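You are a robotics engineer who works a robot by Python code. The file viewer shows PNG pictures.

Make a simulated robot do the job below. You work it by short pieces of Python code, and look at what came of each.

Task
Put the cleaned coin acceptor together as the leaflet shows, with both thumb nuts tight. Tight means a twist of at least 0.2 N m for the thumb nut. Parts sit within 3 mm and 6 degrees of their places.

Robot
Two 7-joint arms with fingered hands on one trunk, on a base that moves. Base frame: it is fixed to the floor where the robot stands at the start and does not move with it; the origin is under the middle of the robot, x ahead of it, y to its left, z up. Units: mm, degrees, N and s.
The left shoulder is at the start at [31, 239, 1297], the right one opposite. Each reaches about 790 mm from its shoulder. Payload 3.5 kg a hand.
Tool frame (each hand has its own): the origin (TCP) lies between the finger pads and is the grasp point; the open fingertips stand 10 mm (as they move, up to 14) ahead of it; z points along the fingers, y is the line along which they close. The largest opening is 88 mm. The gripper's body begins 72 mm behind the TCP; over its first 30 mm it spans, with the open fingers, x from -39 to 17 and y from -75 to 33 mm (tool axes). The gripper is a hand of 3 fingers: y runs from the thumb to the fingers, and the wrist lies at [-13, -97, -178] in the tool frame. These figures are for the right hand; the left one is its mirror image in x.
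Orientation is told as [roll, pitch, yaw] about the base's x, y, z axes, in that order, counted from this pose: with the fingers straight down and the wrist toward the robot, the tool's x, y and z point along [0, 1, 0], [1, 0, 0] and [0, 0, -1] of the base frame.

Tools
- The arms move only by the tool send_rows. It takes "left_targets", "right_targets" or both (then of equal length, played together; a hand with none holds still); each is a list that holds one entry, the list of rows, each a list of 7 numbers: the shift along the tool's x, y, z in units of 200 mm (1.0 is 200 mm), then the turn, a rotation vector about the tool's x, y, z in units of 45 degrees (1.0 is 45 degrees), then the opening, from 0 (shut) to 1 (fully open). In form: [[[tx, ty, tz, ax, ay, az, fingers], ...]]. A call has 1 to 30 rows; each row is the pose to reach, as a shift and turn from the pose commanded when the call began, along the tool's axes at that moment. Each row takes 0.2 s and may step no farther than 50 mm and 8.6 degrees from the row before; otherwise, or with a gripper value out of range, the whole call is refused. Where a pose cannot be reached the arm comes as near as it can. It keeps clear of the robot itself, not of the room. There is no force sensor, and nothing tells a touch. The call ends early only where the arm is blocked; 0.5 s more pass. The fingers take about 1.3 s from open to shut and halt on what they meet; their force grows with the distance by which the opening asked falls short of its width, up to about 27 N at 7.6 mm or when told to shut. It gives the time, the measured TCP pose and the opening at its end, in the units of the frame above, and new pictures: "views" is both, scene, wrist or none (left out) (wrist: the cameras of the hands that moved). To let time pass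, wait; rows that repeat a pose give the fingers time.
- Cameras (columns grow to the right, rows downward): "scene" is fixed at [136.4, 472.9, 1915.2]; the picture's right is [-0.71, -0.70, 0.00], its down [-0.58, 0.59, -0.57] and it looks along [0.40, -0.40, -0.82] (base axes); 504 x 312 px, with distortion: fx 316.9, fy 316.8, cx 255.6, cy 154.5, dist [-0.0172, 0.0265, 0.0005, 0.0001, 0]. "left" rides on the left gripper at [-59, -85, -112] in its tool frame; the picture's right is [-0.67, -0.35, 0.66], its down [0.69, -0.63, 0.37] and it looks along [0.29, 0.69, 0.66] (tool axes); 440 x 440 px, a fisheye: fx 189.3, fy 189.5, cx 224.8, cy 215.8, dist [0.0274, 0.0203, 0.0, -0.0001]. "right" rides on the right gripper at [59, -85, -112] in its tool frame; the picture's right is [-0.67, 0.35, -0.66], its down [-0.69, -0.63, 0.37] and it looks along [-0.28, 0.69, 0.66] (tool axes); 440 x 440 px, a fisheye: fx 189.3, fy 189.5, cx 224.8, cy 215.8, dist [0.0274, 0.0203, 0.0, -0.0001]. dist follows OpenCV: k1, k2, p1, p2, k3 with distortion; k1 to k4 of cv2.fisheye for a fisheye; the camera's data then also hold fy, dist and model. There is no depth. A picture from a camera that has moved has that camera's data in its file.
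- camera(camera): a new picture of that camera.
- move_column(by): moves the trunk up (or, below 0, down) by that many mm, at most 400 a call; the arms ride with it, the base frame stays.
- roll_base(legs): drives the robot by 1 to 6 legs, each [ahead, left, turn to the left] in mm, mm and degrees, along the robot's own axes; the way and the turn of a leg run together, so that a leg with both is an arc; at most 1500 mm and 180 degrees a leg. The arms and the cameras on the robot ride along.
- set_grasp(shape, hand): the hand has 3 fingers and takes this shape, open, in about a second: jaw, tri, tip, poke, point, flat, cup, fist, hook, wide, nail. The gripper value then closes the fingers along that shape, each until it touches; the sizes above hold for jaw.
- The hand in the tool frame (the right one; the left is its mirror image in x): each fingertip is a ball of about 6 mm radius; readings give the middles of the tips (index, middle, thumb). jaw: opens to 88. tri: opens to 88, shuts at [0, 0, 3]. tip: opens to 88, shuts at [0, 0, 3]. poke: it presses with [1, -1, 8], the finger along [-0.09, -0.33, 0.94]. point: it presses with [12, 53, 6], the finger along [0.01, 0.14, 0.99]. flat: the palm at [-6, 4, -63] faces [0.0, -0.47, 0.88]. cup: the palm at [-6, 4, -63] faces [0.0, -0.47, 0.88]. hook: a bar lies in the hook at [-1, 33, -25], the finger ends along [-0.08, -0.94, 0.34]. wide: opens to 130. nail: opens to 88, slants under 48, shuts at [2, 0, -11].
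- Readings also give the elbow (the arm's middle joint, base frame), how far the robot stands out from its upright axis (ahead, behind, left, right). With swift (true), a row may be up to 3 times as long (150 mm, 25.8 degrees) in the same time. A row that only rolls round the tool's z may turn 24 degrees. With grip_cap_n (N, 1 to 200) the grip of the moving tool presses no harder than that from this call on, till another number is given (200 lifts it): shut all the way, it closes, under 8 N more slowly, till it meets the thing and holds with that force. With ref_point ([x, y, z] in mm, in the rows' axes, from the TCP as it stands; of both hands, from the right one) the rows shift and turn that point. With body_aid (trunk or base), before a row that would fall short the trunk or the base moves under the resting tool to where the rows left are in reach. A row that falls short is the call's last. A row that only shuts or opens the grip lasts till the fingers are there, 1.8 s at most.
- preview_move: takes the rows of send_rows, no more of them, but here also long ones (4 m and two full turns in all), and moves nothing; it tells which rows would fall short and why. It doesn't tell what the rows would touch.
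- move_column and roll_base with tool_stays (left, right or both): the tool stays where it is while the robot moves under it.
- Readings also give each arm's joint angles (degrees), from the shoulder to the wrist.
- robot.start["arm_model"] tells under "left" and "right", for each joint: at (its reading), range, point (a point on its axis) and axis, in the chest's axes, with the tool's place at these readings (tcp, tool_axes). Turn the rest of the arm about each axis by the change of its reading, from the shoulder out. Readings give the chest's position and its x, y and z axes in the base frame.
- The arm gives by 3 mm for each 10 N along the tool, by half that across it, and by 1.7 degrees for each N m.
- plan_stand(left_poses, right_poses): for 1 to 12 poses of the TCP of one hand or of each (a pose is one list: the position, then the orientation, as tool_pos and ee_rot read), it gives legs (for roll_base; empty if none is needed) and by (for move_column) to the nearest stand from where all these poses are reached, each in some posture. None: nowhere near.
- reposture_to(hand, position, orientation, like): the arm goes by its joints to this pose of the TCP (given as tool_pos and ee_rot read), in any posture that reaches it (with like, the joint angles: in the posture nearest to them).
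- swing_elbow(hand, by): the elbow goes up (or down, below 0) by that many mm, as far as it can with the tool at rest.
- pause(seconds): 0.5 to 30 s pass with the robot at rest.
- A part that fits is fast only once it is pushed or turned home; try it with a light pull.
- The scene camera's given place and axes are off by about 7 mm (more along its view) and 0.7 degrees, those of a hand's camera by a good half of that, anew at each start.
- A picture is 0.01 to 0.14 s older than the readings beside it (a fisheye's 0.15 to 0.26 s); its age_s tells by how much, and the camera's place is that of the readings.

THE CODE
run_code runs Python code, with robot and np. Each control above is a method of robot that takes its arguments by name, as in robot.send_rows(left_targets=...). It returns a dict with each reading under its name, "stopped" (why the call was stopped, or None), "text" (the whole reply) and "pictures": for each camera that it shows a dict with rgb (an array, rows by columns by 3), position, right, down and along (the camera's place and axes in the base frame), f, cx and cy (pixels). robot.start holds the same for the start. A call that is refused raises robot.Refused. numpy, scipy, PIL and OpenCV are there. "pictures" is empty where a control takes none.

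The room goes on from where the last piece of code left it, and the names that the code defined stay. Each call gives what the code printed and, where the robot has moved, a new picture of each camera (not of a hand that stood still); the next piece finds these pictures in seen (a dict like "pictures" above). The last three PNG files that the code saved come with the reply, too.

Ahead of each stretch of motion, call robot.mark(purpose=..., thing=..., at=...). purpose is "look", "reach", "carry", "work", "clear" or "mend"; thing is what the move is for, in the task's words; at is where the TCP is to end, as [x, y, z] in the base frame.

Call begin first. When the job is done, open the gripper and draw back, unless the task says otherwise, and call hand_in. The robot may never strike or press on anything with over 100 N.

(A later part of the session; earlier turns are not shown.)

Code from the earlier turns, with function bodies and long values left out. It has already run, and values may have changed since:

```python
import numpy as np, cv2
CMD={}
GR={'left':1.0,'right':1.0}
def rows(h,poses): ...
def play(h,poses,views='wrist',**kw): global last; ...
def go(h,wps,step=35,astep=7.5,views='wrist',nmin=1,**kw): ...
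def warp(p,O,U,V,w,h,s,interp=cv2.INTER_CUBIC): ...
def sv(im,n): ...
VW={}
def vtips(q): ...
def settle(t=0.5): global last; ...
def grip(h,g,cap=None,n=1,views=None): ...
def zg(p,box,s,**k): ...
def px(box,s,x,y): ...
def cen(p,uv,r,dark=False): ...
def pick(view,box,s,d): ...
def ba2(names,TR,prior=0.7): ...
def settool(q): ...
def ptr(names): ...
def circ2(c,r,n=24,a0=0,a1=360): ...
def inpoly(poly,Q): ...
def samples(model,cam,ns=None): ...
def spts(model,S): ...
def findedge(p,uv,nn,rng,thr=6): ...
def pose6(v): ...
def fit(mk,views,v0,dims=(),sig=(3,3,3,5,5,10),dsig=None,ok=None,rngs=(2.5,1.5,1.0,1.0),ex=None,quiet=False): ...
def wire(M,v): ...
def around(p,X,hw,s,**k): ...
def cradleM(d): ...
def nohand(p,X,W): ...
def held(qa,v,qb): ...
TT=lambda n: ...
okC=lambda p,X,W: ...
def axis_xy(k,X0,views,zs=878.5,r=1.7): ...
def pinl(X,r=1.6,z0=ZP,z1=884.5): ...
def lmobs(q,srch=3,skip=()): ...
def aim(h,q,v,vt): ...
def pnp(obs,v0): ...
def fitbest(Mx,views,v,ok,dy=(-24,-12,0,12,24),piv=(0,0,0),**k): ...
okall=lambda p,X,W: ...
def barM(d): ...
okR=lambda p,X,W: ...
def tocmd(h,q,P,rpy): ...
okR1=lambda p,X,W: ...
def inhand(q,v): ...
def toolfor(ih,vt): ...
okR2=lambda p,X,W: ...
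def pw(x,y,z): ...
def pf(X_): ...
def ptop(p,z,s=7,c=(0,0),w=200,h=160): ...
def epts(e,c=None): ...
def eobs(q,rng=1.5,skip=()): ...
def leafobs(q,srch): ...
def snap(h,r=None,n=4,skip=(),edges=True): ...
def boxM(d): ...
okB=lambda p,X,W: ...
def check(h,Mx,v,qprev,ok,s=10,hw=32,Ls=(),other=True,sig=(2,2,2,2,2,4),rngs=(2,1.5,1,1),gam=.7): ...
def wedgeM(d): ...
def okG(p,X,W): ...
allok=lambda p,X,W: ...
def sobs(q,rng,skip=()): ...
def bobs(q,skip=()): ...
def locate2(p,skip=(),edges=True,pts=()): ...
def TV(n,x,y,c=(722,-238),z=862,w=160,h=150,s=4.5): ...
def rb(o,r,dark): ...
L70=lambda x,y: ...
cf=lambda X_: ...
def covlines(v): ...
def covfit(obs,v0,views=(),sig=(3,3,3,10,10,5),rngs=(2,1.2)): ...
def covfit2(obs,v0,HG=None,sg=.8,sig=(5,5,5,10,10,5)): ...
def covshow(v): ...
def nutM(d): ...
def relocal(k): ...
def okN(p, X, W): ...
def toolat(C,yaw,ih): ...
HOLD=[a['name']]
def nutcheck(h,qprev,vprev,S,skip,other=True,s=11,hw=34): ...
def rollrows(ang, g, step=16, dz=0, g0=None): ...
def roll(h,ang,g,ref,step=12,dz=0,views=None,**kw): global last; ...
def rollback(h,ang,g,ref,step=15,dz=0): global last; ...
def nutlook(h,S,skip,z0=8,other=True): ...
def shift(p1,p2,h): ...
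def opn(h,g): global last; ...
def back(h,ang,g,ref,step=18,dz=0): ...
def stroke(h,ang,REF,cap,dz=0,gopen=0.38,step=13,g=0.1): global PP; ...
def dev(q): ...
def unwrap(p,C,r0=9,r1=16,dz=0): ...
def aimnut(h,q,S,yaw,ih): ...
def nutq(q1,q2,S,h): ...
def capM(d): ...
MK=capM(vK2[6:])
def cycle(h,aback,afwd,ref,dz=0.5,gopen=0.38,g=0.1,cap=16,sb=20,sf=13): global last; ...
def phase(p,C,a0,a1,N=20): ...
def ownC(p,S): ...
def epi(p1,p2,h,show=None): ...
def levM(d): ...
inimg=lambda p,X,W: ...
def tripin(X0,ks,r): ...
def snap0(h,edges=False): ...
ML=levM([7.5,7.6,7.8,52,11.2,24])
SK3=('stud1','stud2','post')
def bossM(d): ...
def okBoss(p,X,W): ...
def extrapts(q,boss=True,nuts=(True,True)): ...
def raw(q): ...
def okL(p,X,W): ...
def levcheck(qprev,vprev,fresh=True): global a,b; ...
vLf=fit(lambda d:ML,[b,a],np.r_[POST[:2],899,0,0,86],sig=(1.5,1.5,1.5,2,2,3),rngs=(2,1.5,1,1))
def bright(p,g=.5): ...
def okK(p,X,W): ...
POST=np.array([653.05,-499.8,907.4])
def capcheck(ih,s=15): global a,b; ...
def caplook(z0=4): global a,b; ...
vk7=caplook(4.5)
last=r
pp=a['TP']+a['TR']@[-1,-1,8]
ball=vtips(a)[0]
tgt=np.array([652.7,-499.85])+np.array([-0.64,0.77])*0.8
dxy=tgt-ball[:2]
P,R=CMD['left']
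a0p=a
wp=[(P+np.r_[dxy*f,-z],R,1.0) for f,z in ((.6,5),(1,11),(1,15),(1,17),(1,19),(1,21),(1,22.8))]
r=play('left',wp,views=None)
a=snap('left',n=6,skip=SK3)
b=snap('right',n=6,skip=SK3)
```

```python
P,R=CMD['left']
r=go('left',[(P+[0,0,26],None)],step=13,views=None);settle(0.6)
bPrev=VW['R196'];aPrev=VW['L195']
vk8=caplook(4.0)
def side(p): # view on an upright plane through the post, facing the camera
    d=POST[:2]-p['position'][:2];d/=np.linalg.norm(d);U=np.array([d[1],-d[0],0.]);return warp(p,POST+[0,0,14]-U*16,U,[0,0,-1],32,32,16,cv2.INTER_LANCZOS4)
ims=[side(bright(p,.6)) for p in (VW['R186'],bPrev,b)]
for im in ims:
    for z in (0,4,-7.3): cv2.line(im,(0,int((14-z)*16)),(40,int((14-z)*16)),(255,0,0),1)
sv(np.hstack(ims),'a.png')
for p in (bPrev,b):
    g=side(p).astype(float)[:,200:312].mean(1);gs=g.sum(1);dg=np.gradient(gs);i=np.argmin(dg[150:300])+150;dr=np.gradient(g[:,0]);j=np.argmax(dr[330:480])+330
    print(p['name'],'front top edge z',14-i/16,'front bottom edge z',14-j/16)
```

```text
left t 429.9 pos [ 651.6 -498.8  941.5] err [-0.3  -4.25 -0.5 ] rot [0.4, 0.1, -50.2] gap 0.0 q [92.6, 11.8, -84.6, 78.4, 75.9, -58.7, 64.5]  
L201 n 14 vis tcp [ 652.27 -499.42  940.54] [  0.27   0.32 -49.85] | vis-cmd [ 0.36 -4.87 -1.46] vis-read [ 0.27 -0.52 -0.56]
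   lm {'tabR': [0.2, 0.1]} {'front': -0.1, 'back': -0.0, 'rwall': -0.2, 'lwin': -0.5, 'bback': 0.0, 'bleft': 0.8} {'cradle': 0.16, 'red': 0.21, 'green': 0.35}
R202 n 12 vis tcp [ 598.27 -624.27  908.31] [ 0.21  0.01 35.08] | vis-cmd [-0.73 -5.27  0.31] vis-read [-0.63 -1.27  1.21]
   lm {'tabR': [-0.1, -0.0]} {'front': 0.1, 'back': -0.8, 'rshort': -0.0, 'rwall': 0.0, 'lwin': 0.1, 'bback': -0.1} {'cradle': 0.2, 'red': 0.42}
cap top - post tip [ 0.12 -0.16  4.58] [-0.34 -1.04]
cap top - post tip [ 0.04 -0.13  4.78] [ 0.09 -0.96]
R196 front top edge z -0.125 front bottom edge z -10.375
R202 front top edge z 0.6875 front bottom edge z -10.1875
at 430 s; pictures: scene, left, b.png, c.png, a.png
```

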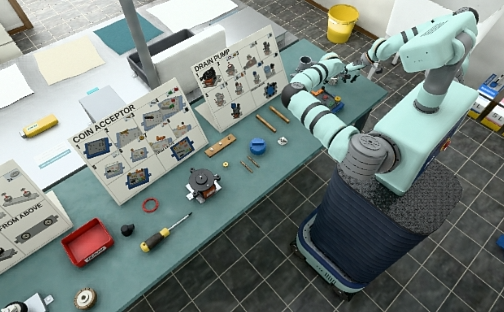

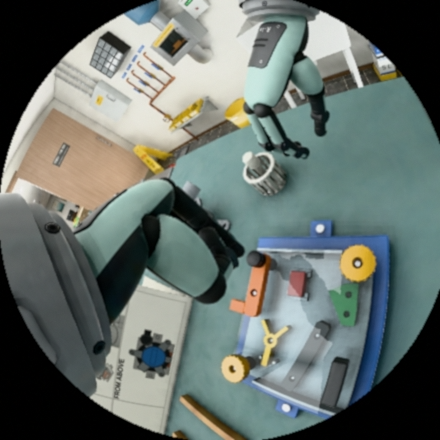

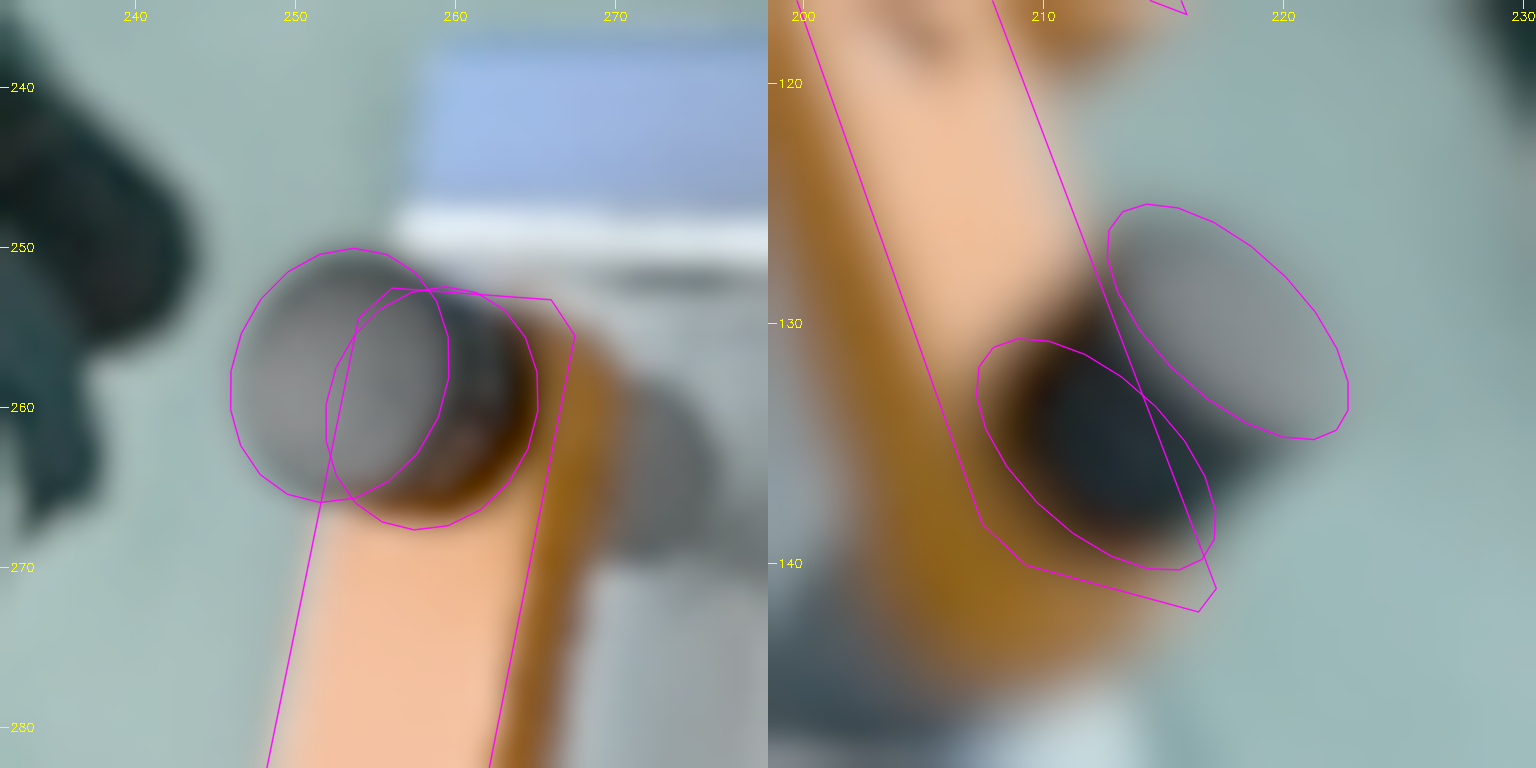

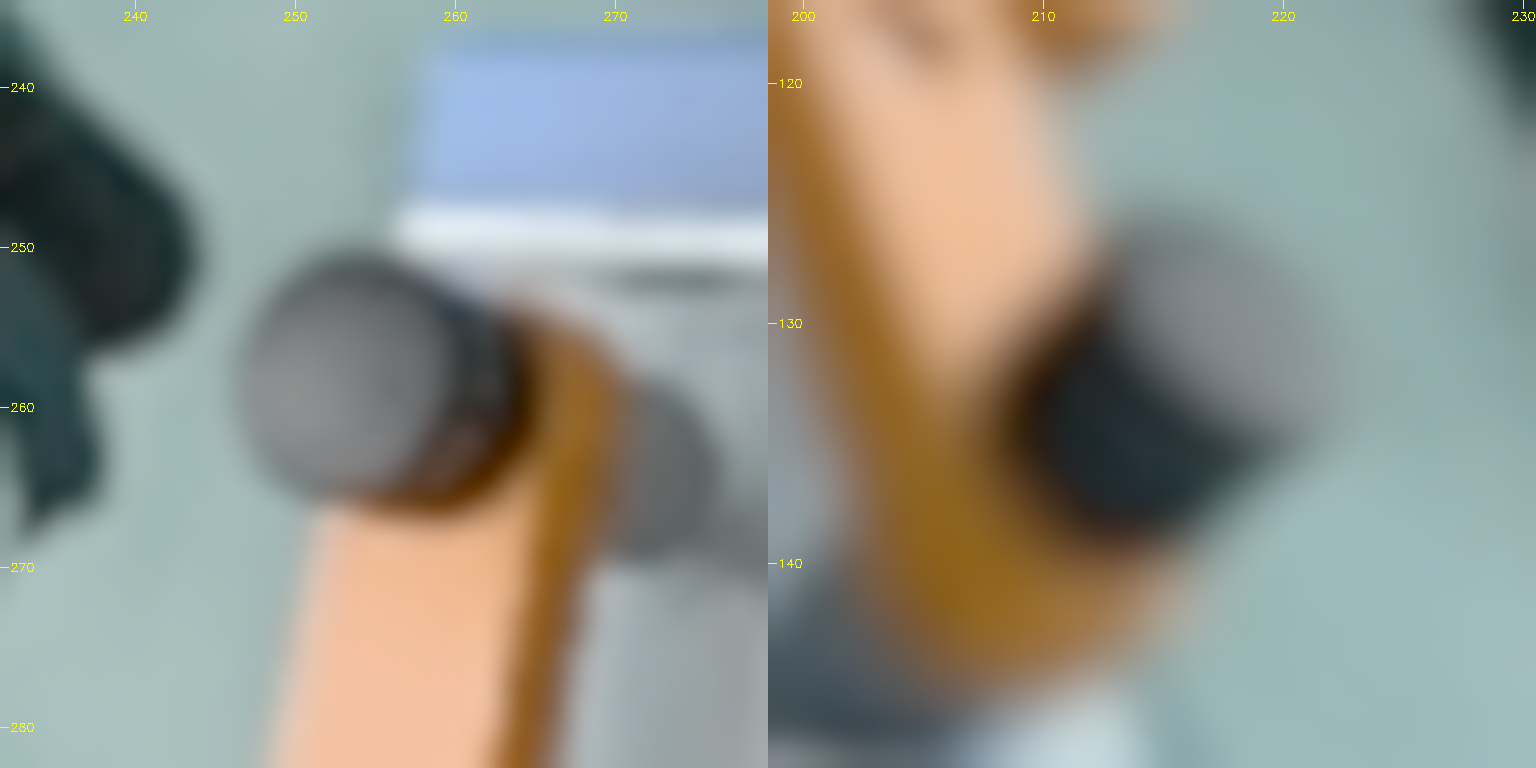

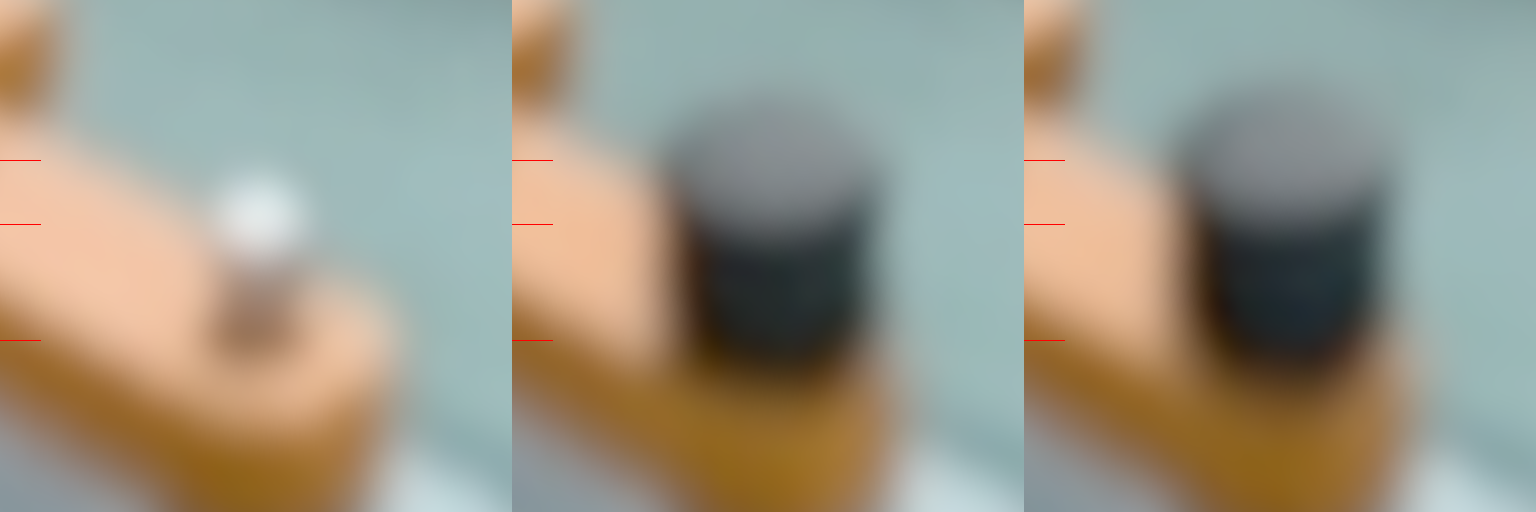

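```python
v=caplook(4.6)
print(dev(a))
from PIL import Image
sv(np.hstack([np.array(Image.fromarray(a['rgb'].astype(np.uint8)).resize((880,880),Image.LANCZOS)),np.array(Image.fromarray(b['rgb'].astype(np.uint8)).resize((880,880),Image.LANCZOS))]),'a.png')
```

```text
L203 n 14 vis tcp [ 652.29 -499.45  940.53] [  0.27   0.34 -49.84] | vis-cmd [ 0.39 -4.89 -1.47] vis-read [ 0.29 -0.55 -0.57]
   lm {'tabR': [0.2, 0.0]} {'front': -0.1, 'back': -0.0, 'rwall': -0.2, 'lwin': -0.4, 'bback': 0.0, 'bleft': 0.8} {'cradle': 0.14, 'red': 0.21, 'green': 0.34}
R204 n 12 vis tcp [ 598.27 -624.27  908.28] [ 0.21  0.01 35.08] | vis-cmd [-0.73 -5.27  0.28] vis-read [-0.63 -1.27  1.18]
   lm {'tabR': [-0.0, -0.0]} {'front': 0.1, 'back': -0.7, 'rshort': -0.0, 'rwall': 0.1, 'lwin': 0.1, 'bback': -0.1} {'cradle': 0.17, 'red': 0.45}
cap top - post tip [ 0.08 -0.17  4.68] [ 0.56 -0.98]
cap top - post tip [ 0.01 -0.16  4.79] [ 0.12 -1.14]
(array([-2.85,  4.  ,  1.47]), array([ 0.34,  0.27, -0.16]))
at 430 s; pictures: b.png, c.png, a.png
```

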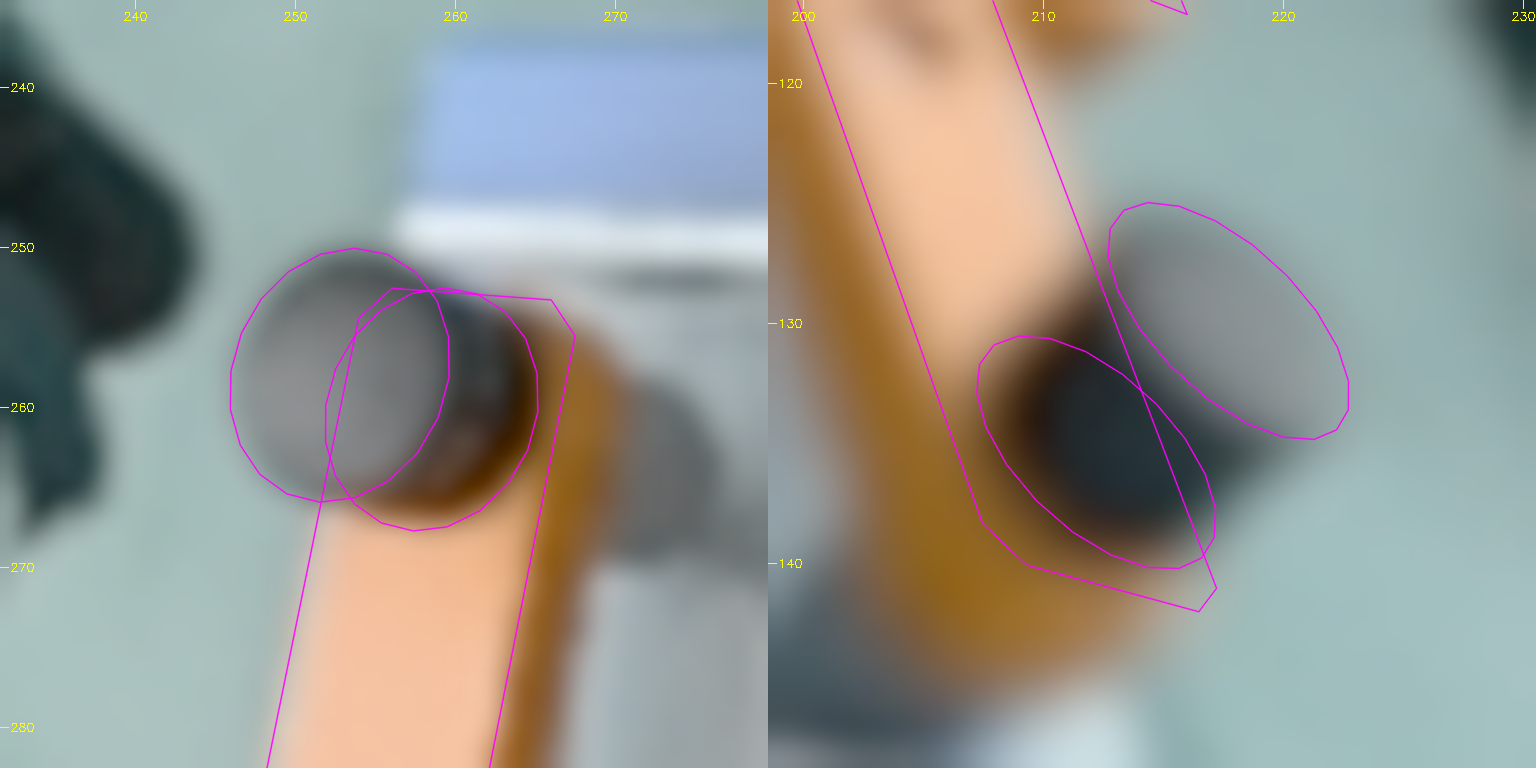

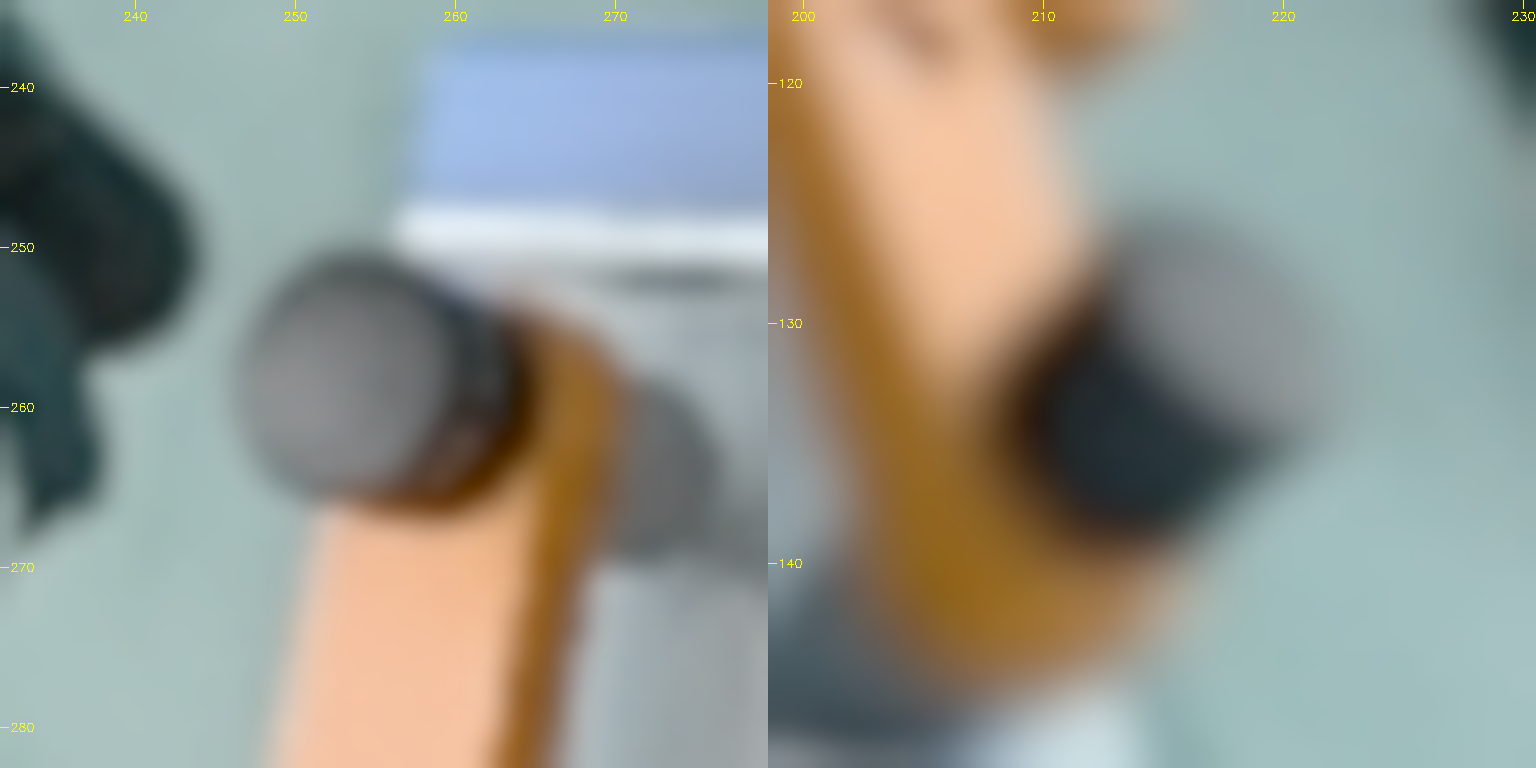

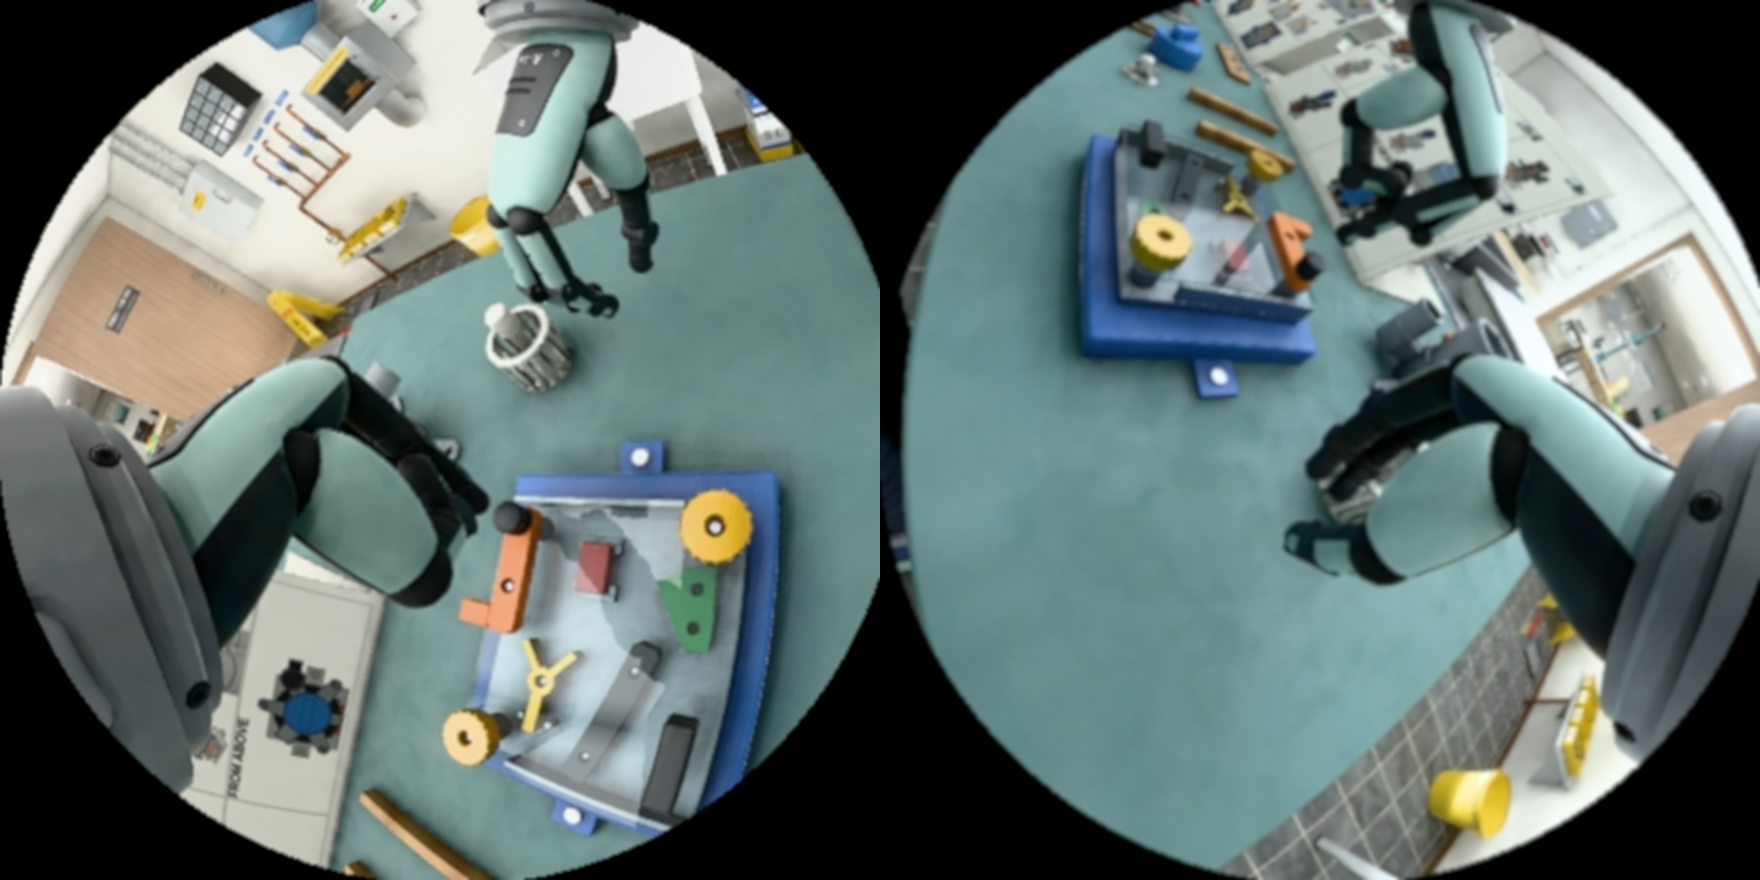

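```python
CT=v[:3].copy();print('cap top',CT)
ih=np.array([1.4,1.0,0.8])
Pc,Rc=aimnut('left',a,CT,-50,ih)
print(Pc,CMD['left'][0])
robot.mark(purpose='reach',thing='black cap',at=[float(x) for x in toolat(CT,-50,ih)[0].round(1)])
r=robot.set_grasp(shape='tri',hand='left');last=r;GR['left']=1.0
print(r['left_tool_pos'],r['left_fingertips'],r['stopped'])
P0=CMD['left'][0]
rowsL=[]
zs=[0.1,0.25,0.45,0.65,0.82,0.94,1.0]
gs=[0.82,0.64,0.48,0.35,0.28,0.27,0.27]
for f,g in zip(zs,gs):
    P=P0+(Pc-P0)*np.array([min(1,f*2),min(1,f*2),f]);rowsL.append((P,Rc,g))
play('left',rowsL,None)
settle(0.5)
v2=capcheck(ih)
print(dev(a),inhand(a,np.r_[CT,0,0,0])[0])
```

```text
cap top [ 653.1  -499.96  912.13]
[ 650.99 -495.2   914.41] [ 651.9  -494.55  942.  ]
[651.8, -499.4, 940.4] [[-5.5, 44.1, 4.5], [8.3, 46.0, 3.8], [-0.1, -46.7, 1.7]] None
left t 433.4 pos [ 651.5 -498.8  913.2] err [ 0.51 -3.6  -1.21] rot [0.2, 0.2, -50.0] gap 25.5 q [89.7, 10.1, -85.9, 76.2, 72.4, -56.6, 64.1]  
L205 n 11 vis tcp [ 651.61 -499.92  913.08] [  0.28  -0.03 -49.87] | vis-cmd [ 0.61 -4.72 -1.33] vis-read [ 0.01 -1.22 -0.32]
   lm {'tabR': [0.3, 0.3]} {'front': -0.1, 'back': -0.1, 'rwall': -0.3, 'lwin': -0.1, 'bback': -0.1} {'cradle': 0.15, 'red': 0.25, 'green': 0.52}
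R206 n 25 vis tcp [ 598.53 -624.14  907.9 ] [ 0.29 -0.05 35.11] | vis-cmd [-0.47 -5.14 -0.1 ] vis-read [-0.47 -1.04  1.1 ]
   lm {'tabR': [-0.2, 0.0]} {'front': 0.3, 'back': -0.4, 'rshort': -0.0, 'rwall': -0.0, 'lwin': -0.0, 'bback': -0.2} {'cradle': 0.28, 'red': 0.45}
by hand [0.28 0.02 4.89] fit [ 0.31 -0.18  4.22] [ 1.3  -0.29] in hand [1.3  1.17 1.47] [[-7.6, 18.5, 3.1], [7.2, 18.2, 4.5], [-0.4, -18.9, 2.4]] 25.4
(array([-2.56,  4.01,  1.33]), array([-0.03,  0.28, -0.13])) [1.11 0.99 0.95]
at 434 s; pictures: scene, left, b.png
```

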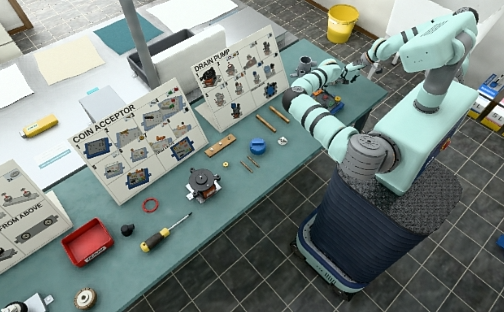

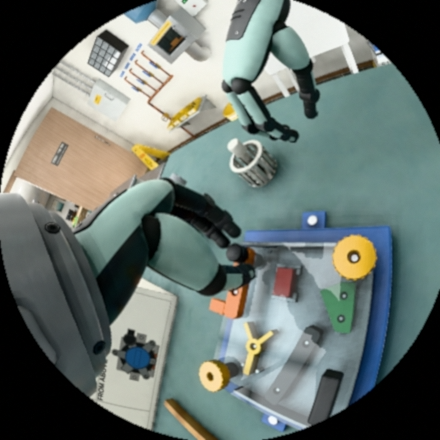

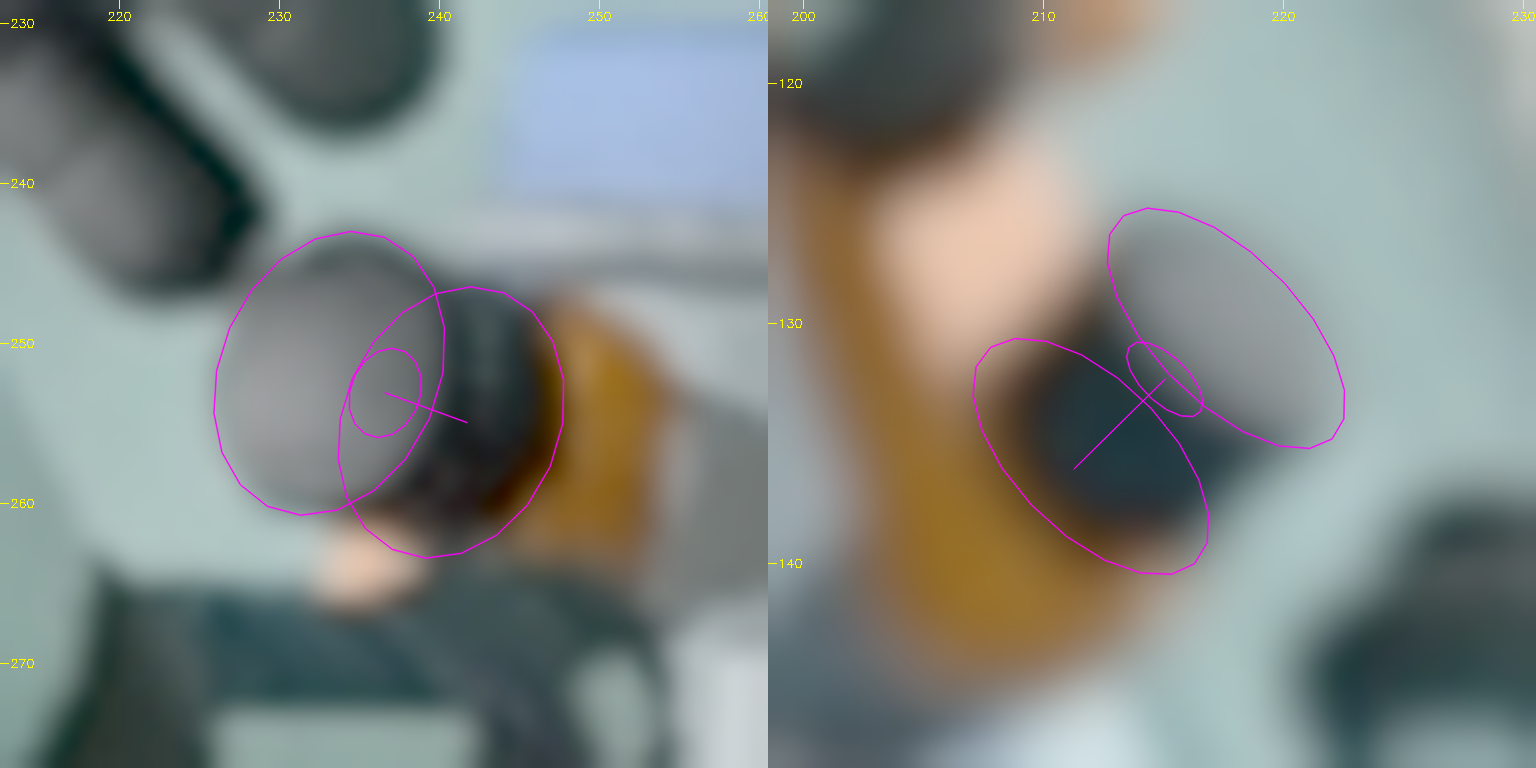

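```python
b0=b;a0=a
robot.mark(purpose='work',thing='black cap (light pull to try its seat)',at=[651.6,-499.9,915.5])
grip('left',0.0,cap=3)
settle(0.5)
v3=capcheck(ih)
print(dev(a));a1,b1=a,b
```

```text
left t 435.2 pos [ 651.8 -498.9  913.3] err [ 0.81 -3.7  -1.11] rot [0.3, 0.2, -50.0] gap 9.1 q [89.7, 10.1, -85.9, 76.2, 72.4, -56.6, 64.1]  
   tips [[-7.4, 8.9, 3.3], [6.9, 10.1, 3.7], [0.1, -12.1, 2.7]]
L207 n 11 vis tcp [ 651.85 -500.1   912.91] [  0.3   -0.05 -49.87] | vis-cmd [ 0.86 -4.89 -1.5 ] vis-read [ 0.15 -1.2  -0.39]
   lm {'tabR': [0.3, 0.2]} {'front': -0.0, 'back': -0.1, 'rwall': -0.3, 'lwin': -0.2, 'bback': 0.0} {'cradle': 0.15, 'red': 0.29, 'green': 0.6}
R208 n 25 vis tcp [ 598.55 -624.42  908.07] [ 0.3  -0.01 35.14] | vis-cmd [-0.45 -5.42  0.07] vis-read [-0.55 -1.22  1.37]
   lm {'tabR': [-0.2, -0.0]} {'front': 0.3, 'back': -0.5, 'rshort': -0.0, 'rwall': -0.0, 'lwin': -0.1, 'bback': -0.1} {'cradle': 0.26, 'red': 0.38}
by hand [ 0.52 -0.16  4.72] fit [ 0.32 -0.3   4.69] [-0.28 -2.38] in hand [1.15 0.98 0.83] [[-7.4, 8.9, 3.3], [6.9, 10.1, 3.7], [0.1, -12.1, 2.7]] 9.0
(array([-2.49,  4.3 ,  1.5 ]), array([-0.05,  0.3 , -0.13]))
at 436 s; pictures: scene, left, b.png
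```

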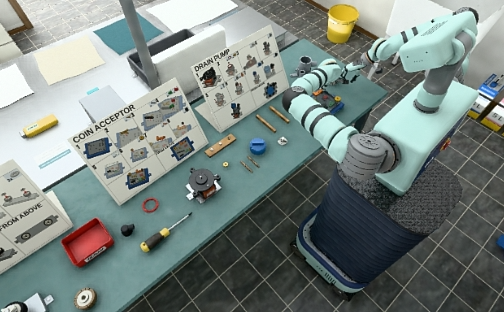

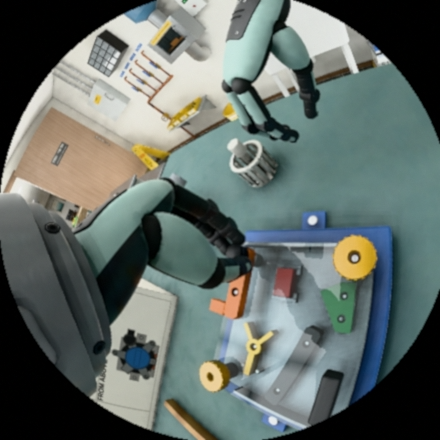

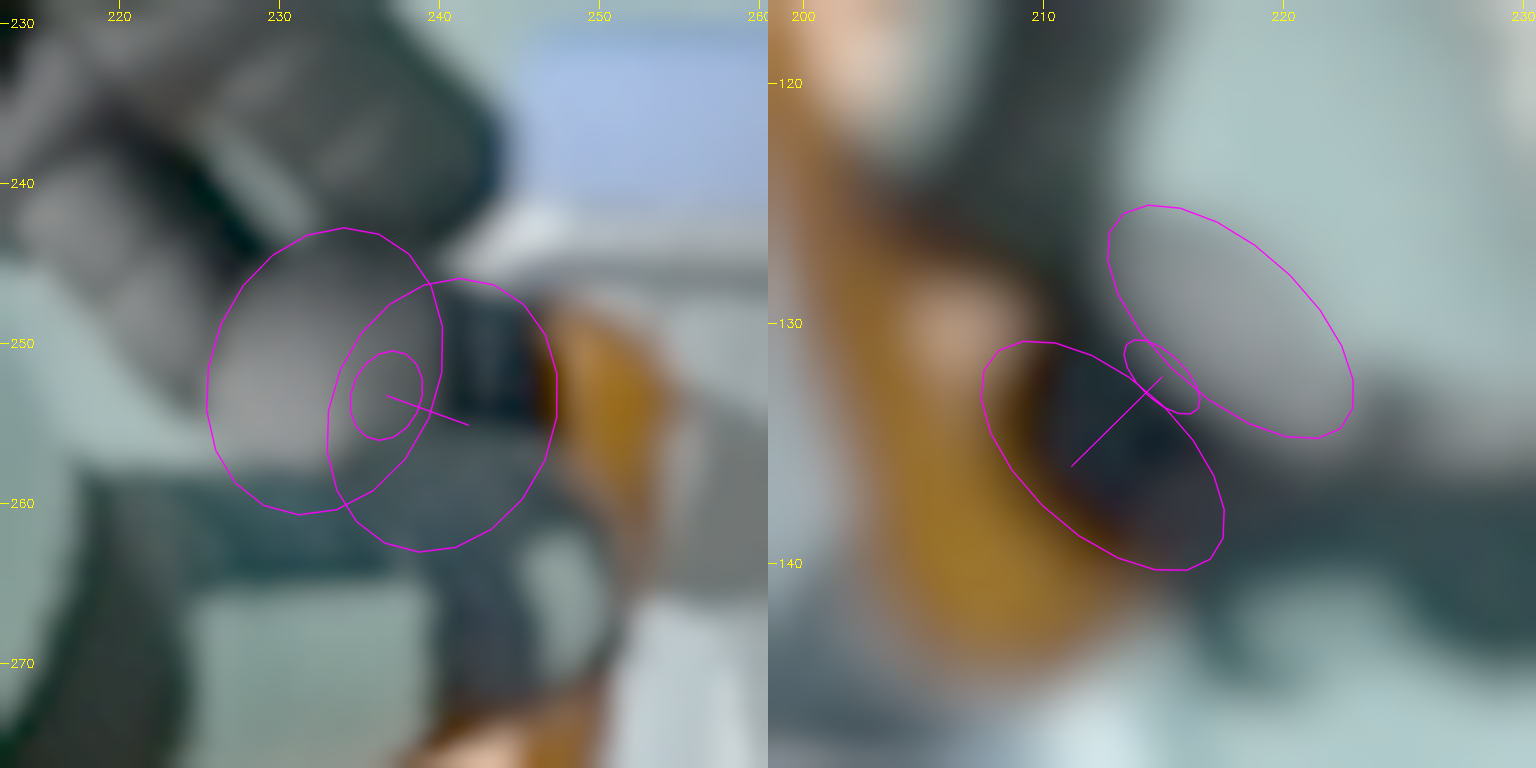

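```python
Pg=CMD['left'][0].copy()
play('left',[(Pg+[0,0,z],CMD['left'][1],0.0) for z in (0.7,1.4,2.0)],None)
settle(0.5)
v4=capcheck(ih)
print(dev(a));a2,b2=a,b
sv(np.hstack([around(bright(p),CT-[0,0,5],16,16) for p in (b0,b1,b2)]),'c.png')
```

```text
left t 436.3 pos [ 650.1 -498.1  913.8] err [-0.89 -2.9  -2.61] rot [0.2, 0.3, -50.2] gap 8.5 q [89.7, 10.3, -85.8, 76.3, 72.5, -56.6, 64.0]  
L209 n 11 vis tcp [ 652.06 -499.77  913.98] [  0.29  -0.01 -49.88] | vis-cmd [ 1.07 -4.57 -2.43] vis-read [ 1.96 -1.67 -0.22]
   lm {'tabR': [0.4, 0.2]} {'front': -0.0, 'back': -0.1, 'rwall': -0.3, 'lwin': -0.2, 'bback': -0.0} {'cradle': 0.12, 'red': 0.29, 'green': 0.5}
R210 n 25 vis tcp [ 598.62 -624.3   907.68] [ 0.29 -0.06 35.08] | vis-cmd [-0.38 -5.3  -0.32] vis-read [-0.68 -1.    0.98]
   lm {'tabR': [-0.5, -0.2]} {'front': 0.3, 'back': -0.6, 'rshort': -0.1, 'rwall': -0.1, 'lwin': 0.0, 'bback': -0.1} {'cradle': 0.2, 'red': 0.52}
by hand [0.73 0.17 5.78] fit [0.77 0.31 4.27] [ 0.03 -3.32] in hand [1.51 0.92 2.32] [[-7.1, 10.1, 3.1], [6.9, 10.1, 3.7], [0.1, -12.1, 2.7]] 8.5
(array([-2.12,  4.19,  2.43]), array([-0.01,  0.29, -0.12]))
at 437 s; pictures: scene, b.png, c.png
```

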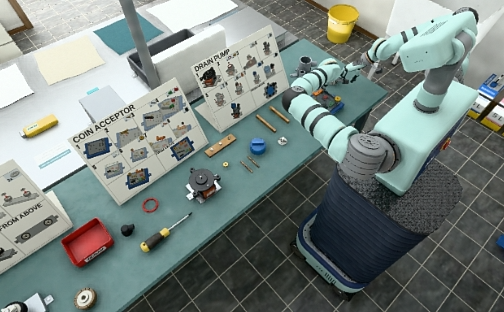

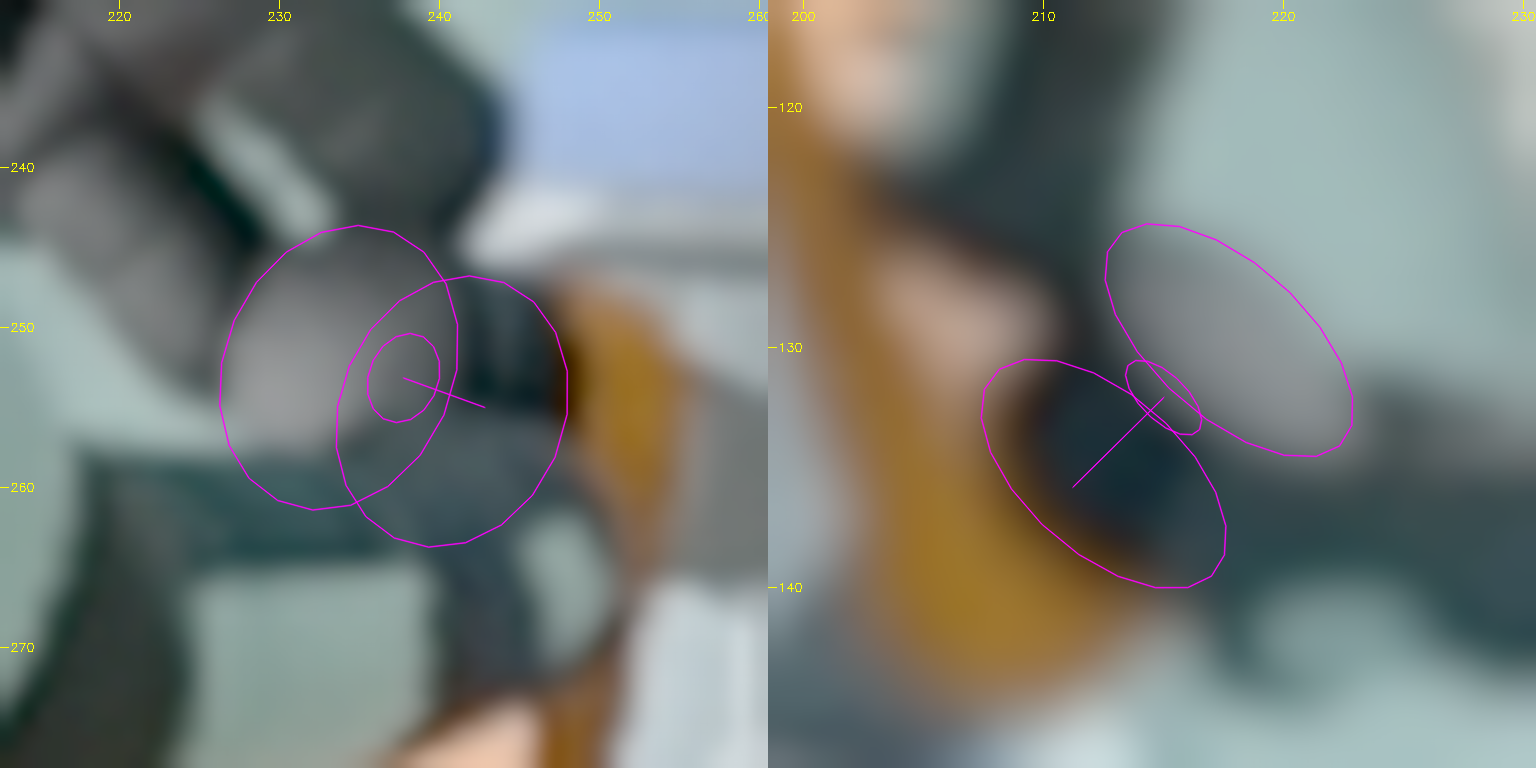

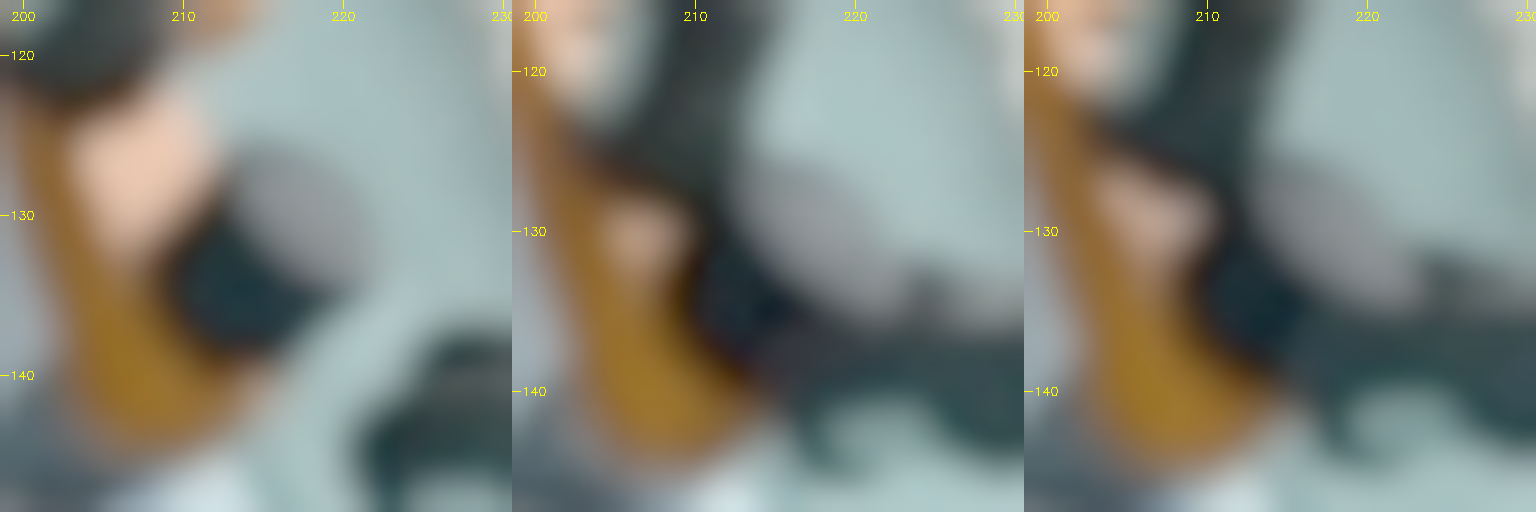

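```python
play('left',[(Pg+[0,0,z],CMD['left'][1],0.0) for z in (2.7,3.4,4.0)],None)
settle(0.5)
print(last['left_fingertips'])
v5=capcheck(ih+[0,0,2.5])
print(dev(a));a3,b3=a,b
sv(np.hstack([around(bright(p),CT-[0,0,5],16,16) for p in (b1,b2,b3)]),'c.png')
```

```text
left t 437.6 pos [ 652.4 -499.3  914.5] err [ 1.41 -4.1  -3.91] rot [0.2, 0.3, -50.0] gap 8.7 q [90.6, 10.4, -86.8, 76.4, 72.9, -55.8, 64.4]  
[[-7.1, 10.1, 3.1], [8.1, 8.8, 3.4], [0.1, -12.4, 3.1]]
L211 n 11 vis tcp [ 652.43 -499.8   915.03] [  0.31   0.07 -49.86] | vis-cmd [ 1.43 -4.59 -3.38] vis-read [ 0.03 -0.5   0.23]
   lm {'tabR': [0.3, 0.2]} {'front': -0.1, 'back': -0.1, 'rwall': -0.3, 'lwin': -0.2, 'bback': -0.1} {'cradle': 0.13, 'red': 0.23, 'green': 0.6}
R212 n 25 vis tcp [ 598.71 -624.24  907.63] [ 0.32 -0.07 35.1 ] | vis-cmd [-0.29 -5.24 -0.37] vis-read [-0.59 -0.94  0.93]
   lm {'tabR': [-0.5, -0.2]} {'front': 0.3, 'back': -0.6, 'rshort': -0.1, 'rwall': -0.1, 'lwin': 0.0, 'bback': -0.1} {'cradle': 0.22, 'red': 0.5}
by hand [1.1  0.16 4.33] fit [0.57 0.1  4.48] [ 0.1  -2.58] in hand [0.96 0.7  3.16] [[-7.1, 10.1, 3.1], [8.1, 8.8, 3.4], [0.1, -12.4, 3.1]] 8.7
(array([-1.85,  4.44,  3.38]), array([ 0.07,  0.31, -0.14]))
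at 438 s; pictures: scene, b.png, c.png
```

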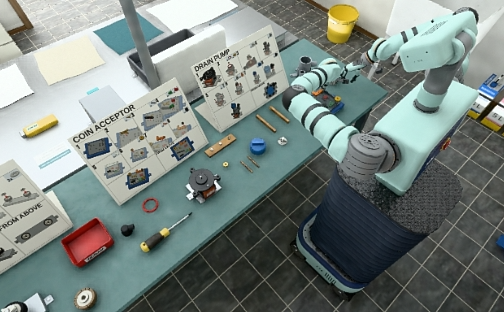

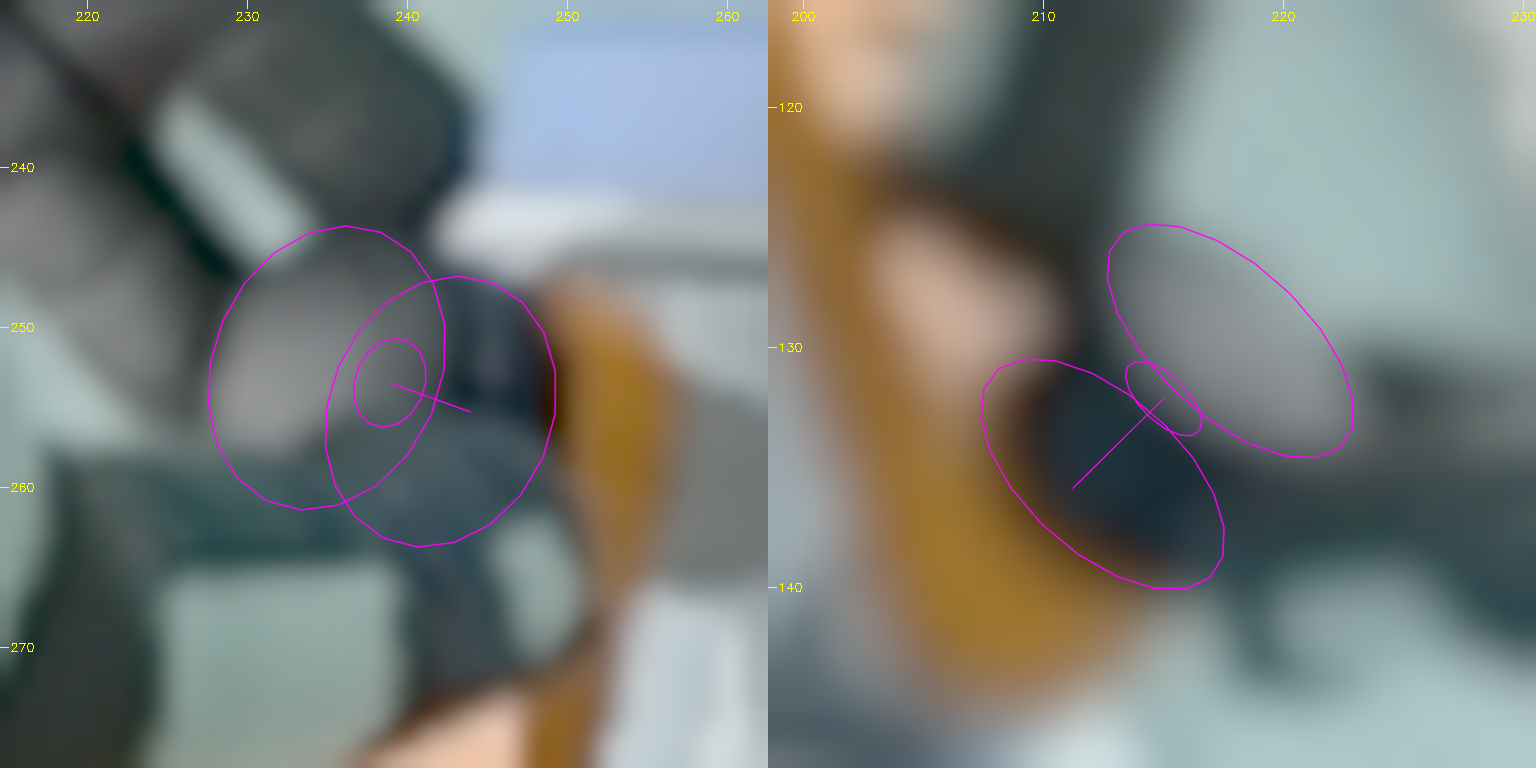

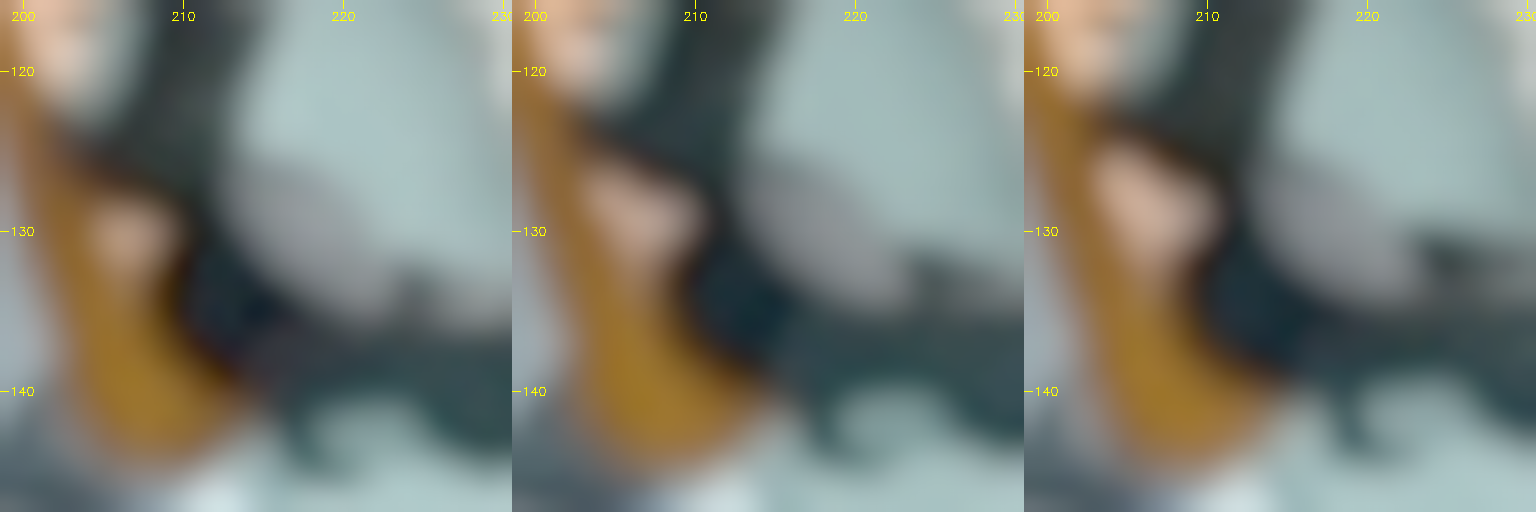

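```python
PL0,RL0=CMD['left'];PR0,RR0=CMD['right']
PL1=np.array([585.,-440.,1020.]);PR1=np.array([535.,-640.,1010.])
pl=[];pr=[]
fz=[0.06,0.2,0.38,0.56,0.72,0.86,0.96,1.0]
fx=[0.0,0.0,0.08,0.28,0.52,0.76,0.93,1.0]
gl=[0.33,0.42,0.54,0.66,0.78,0.9,1.0,1.0]
gr=[0.22,0.3,0.44,0.58,0.72,0.86,1.0,1.0]
for z,x,g1,g2 in zip(fz,fx,gl,gr):
    pl.append((PL0+(PL1-PL0)*np.array([x,x,z]),RL0,g1));pr.append((PR0+(PR1-PR0)*np.array([x,x,z]),RR0,g2))
pv=robot.preview_move(left_targets=[rows('left',pl)],right_targets=[rows('right',pr)])
print(pv['text'][:800])
```

```text
every row is in reach
left fingertips at the last pose, as now bent (base frame): [[586.0, -456.0, 1016.0], [597.0, -445.0, 1015.0], [578.0, -434.0, 1016.0]]
right fingertips at the last pose, as now bent (base frame): [[543.0, -629.0, 1007.0], [551.0, -640.0, 1007.0], [522.0, -652.0, 1007.0]]
at 438 s; pictures: scene
```

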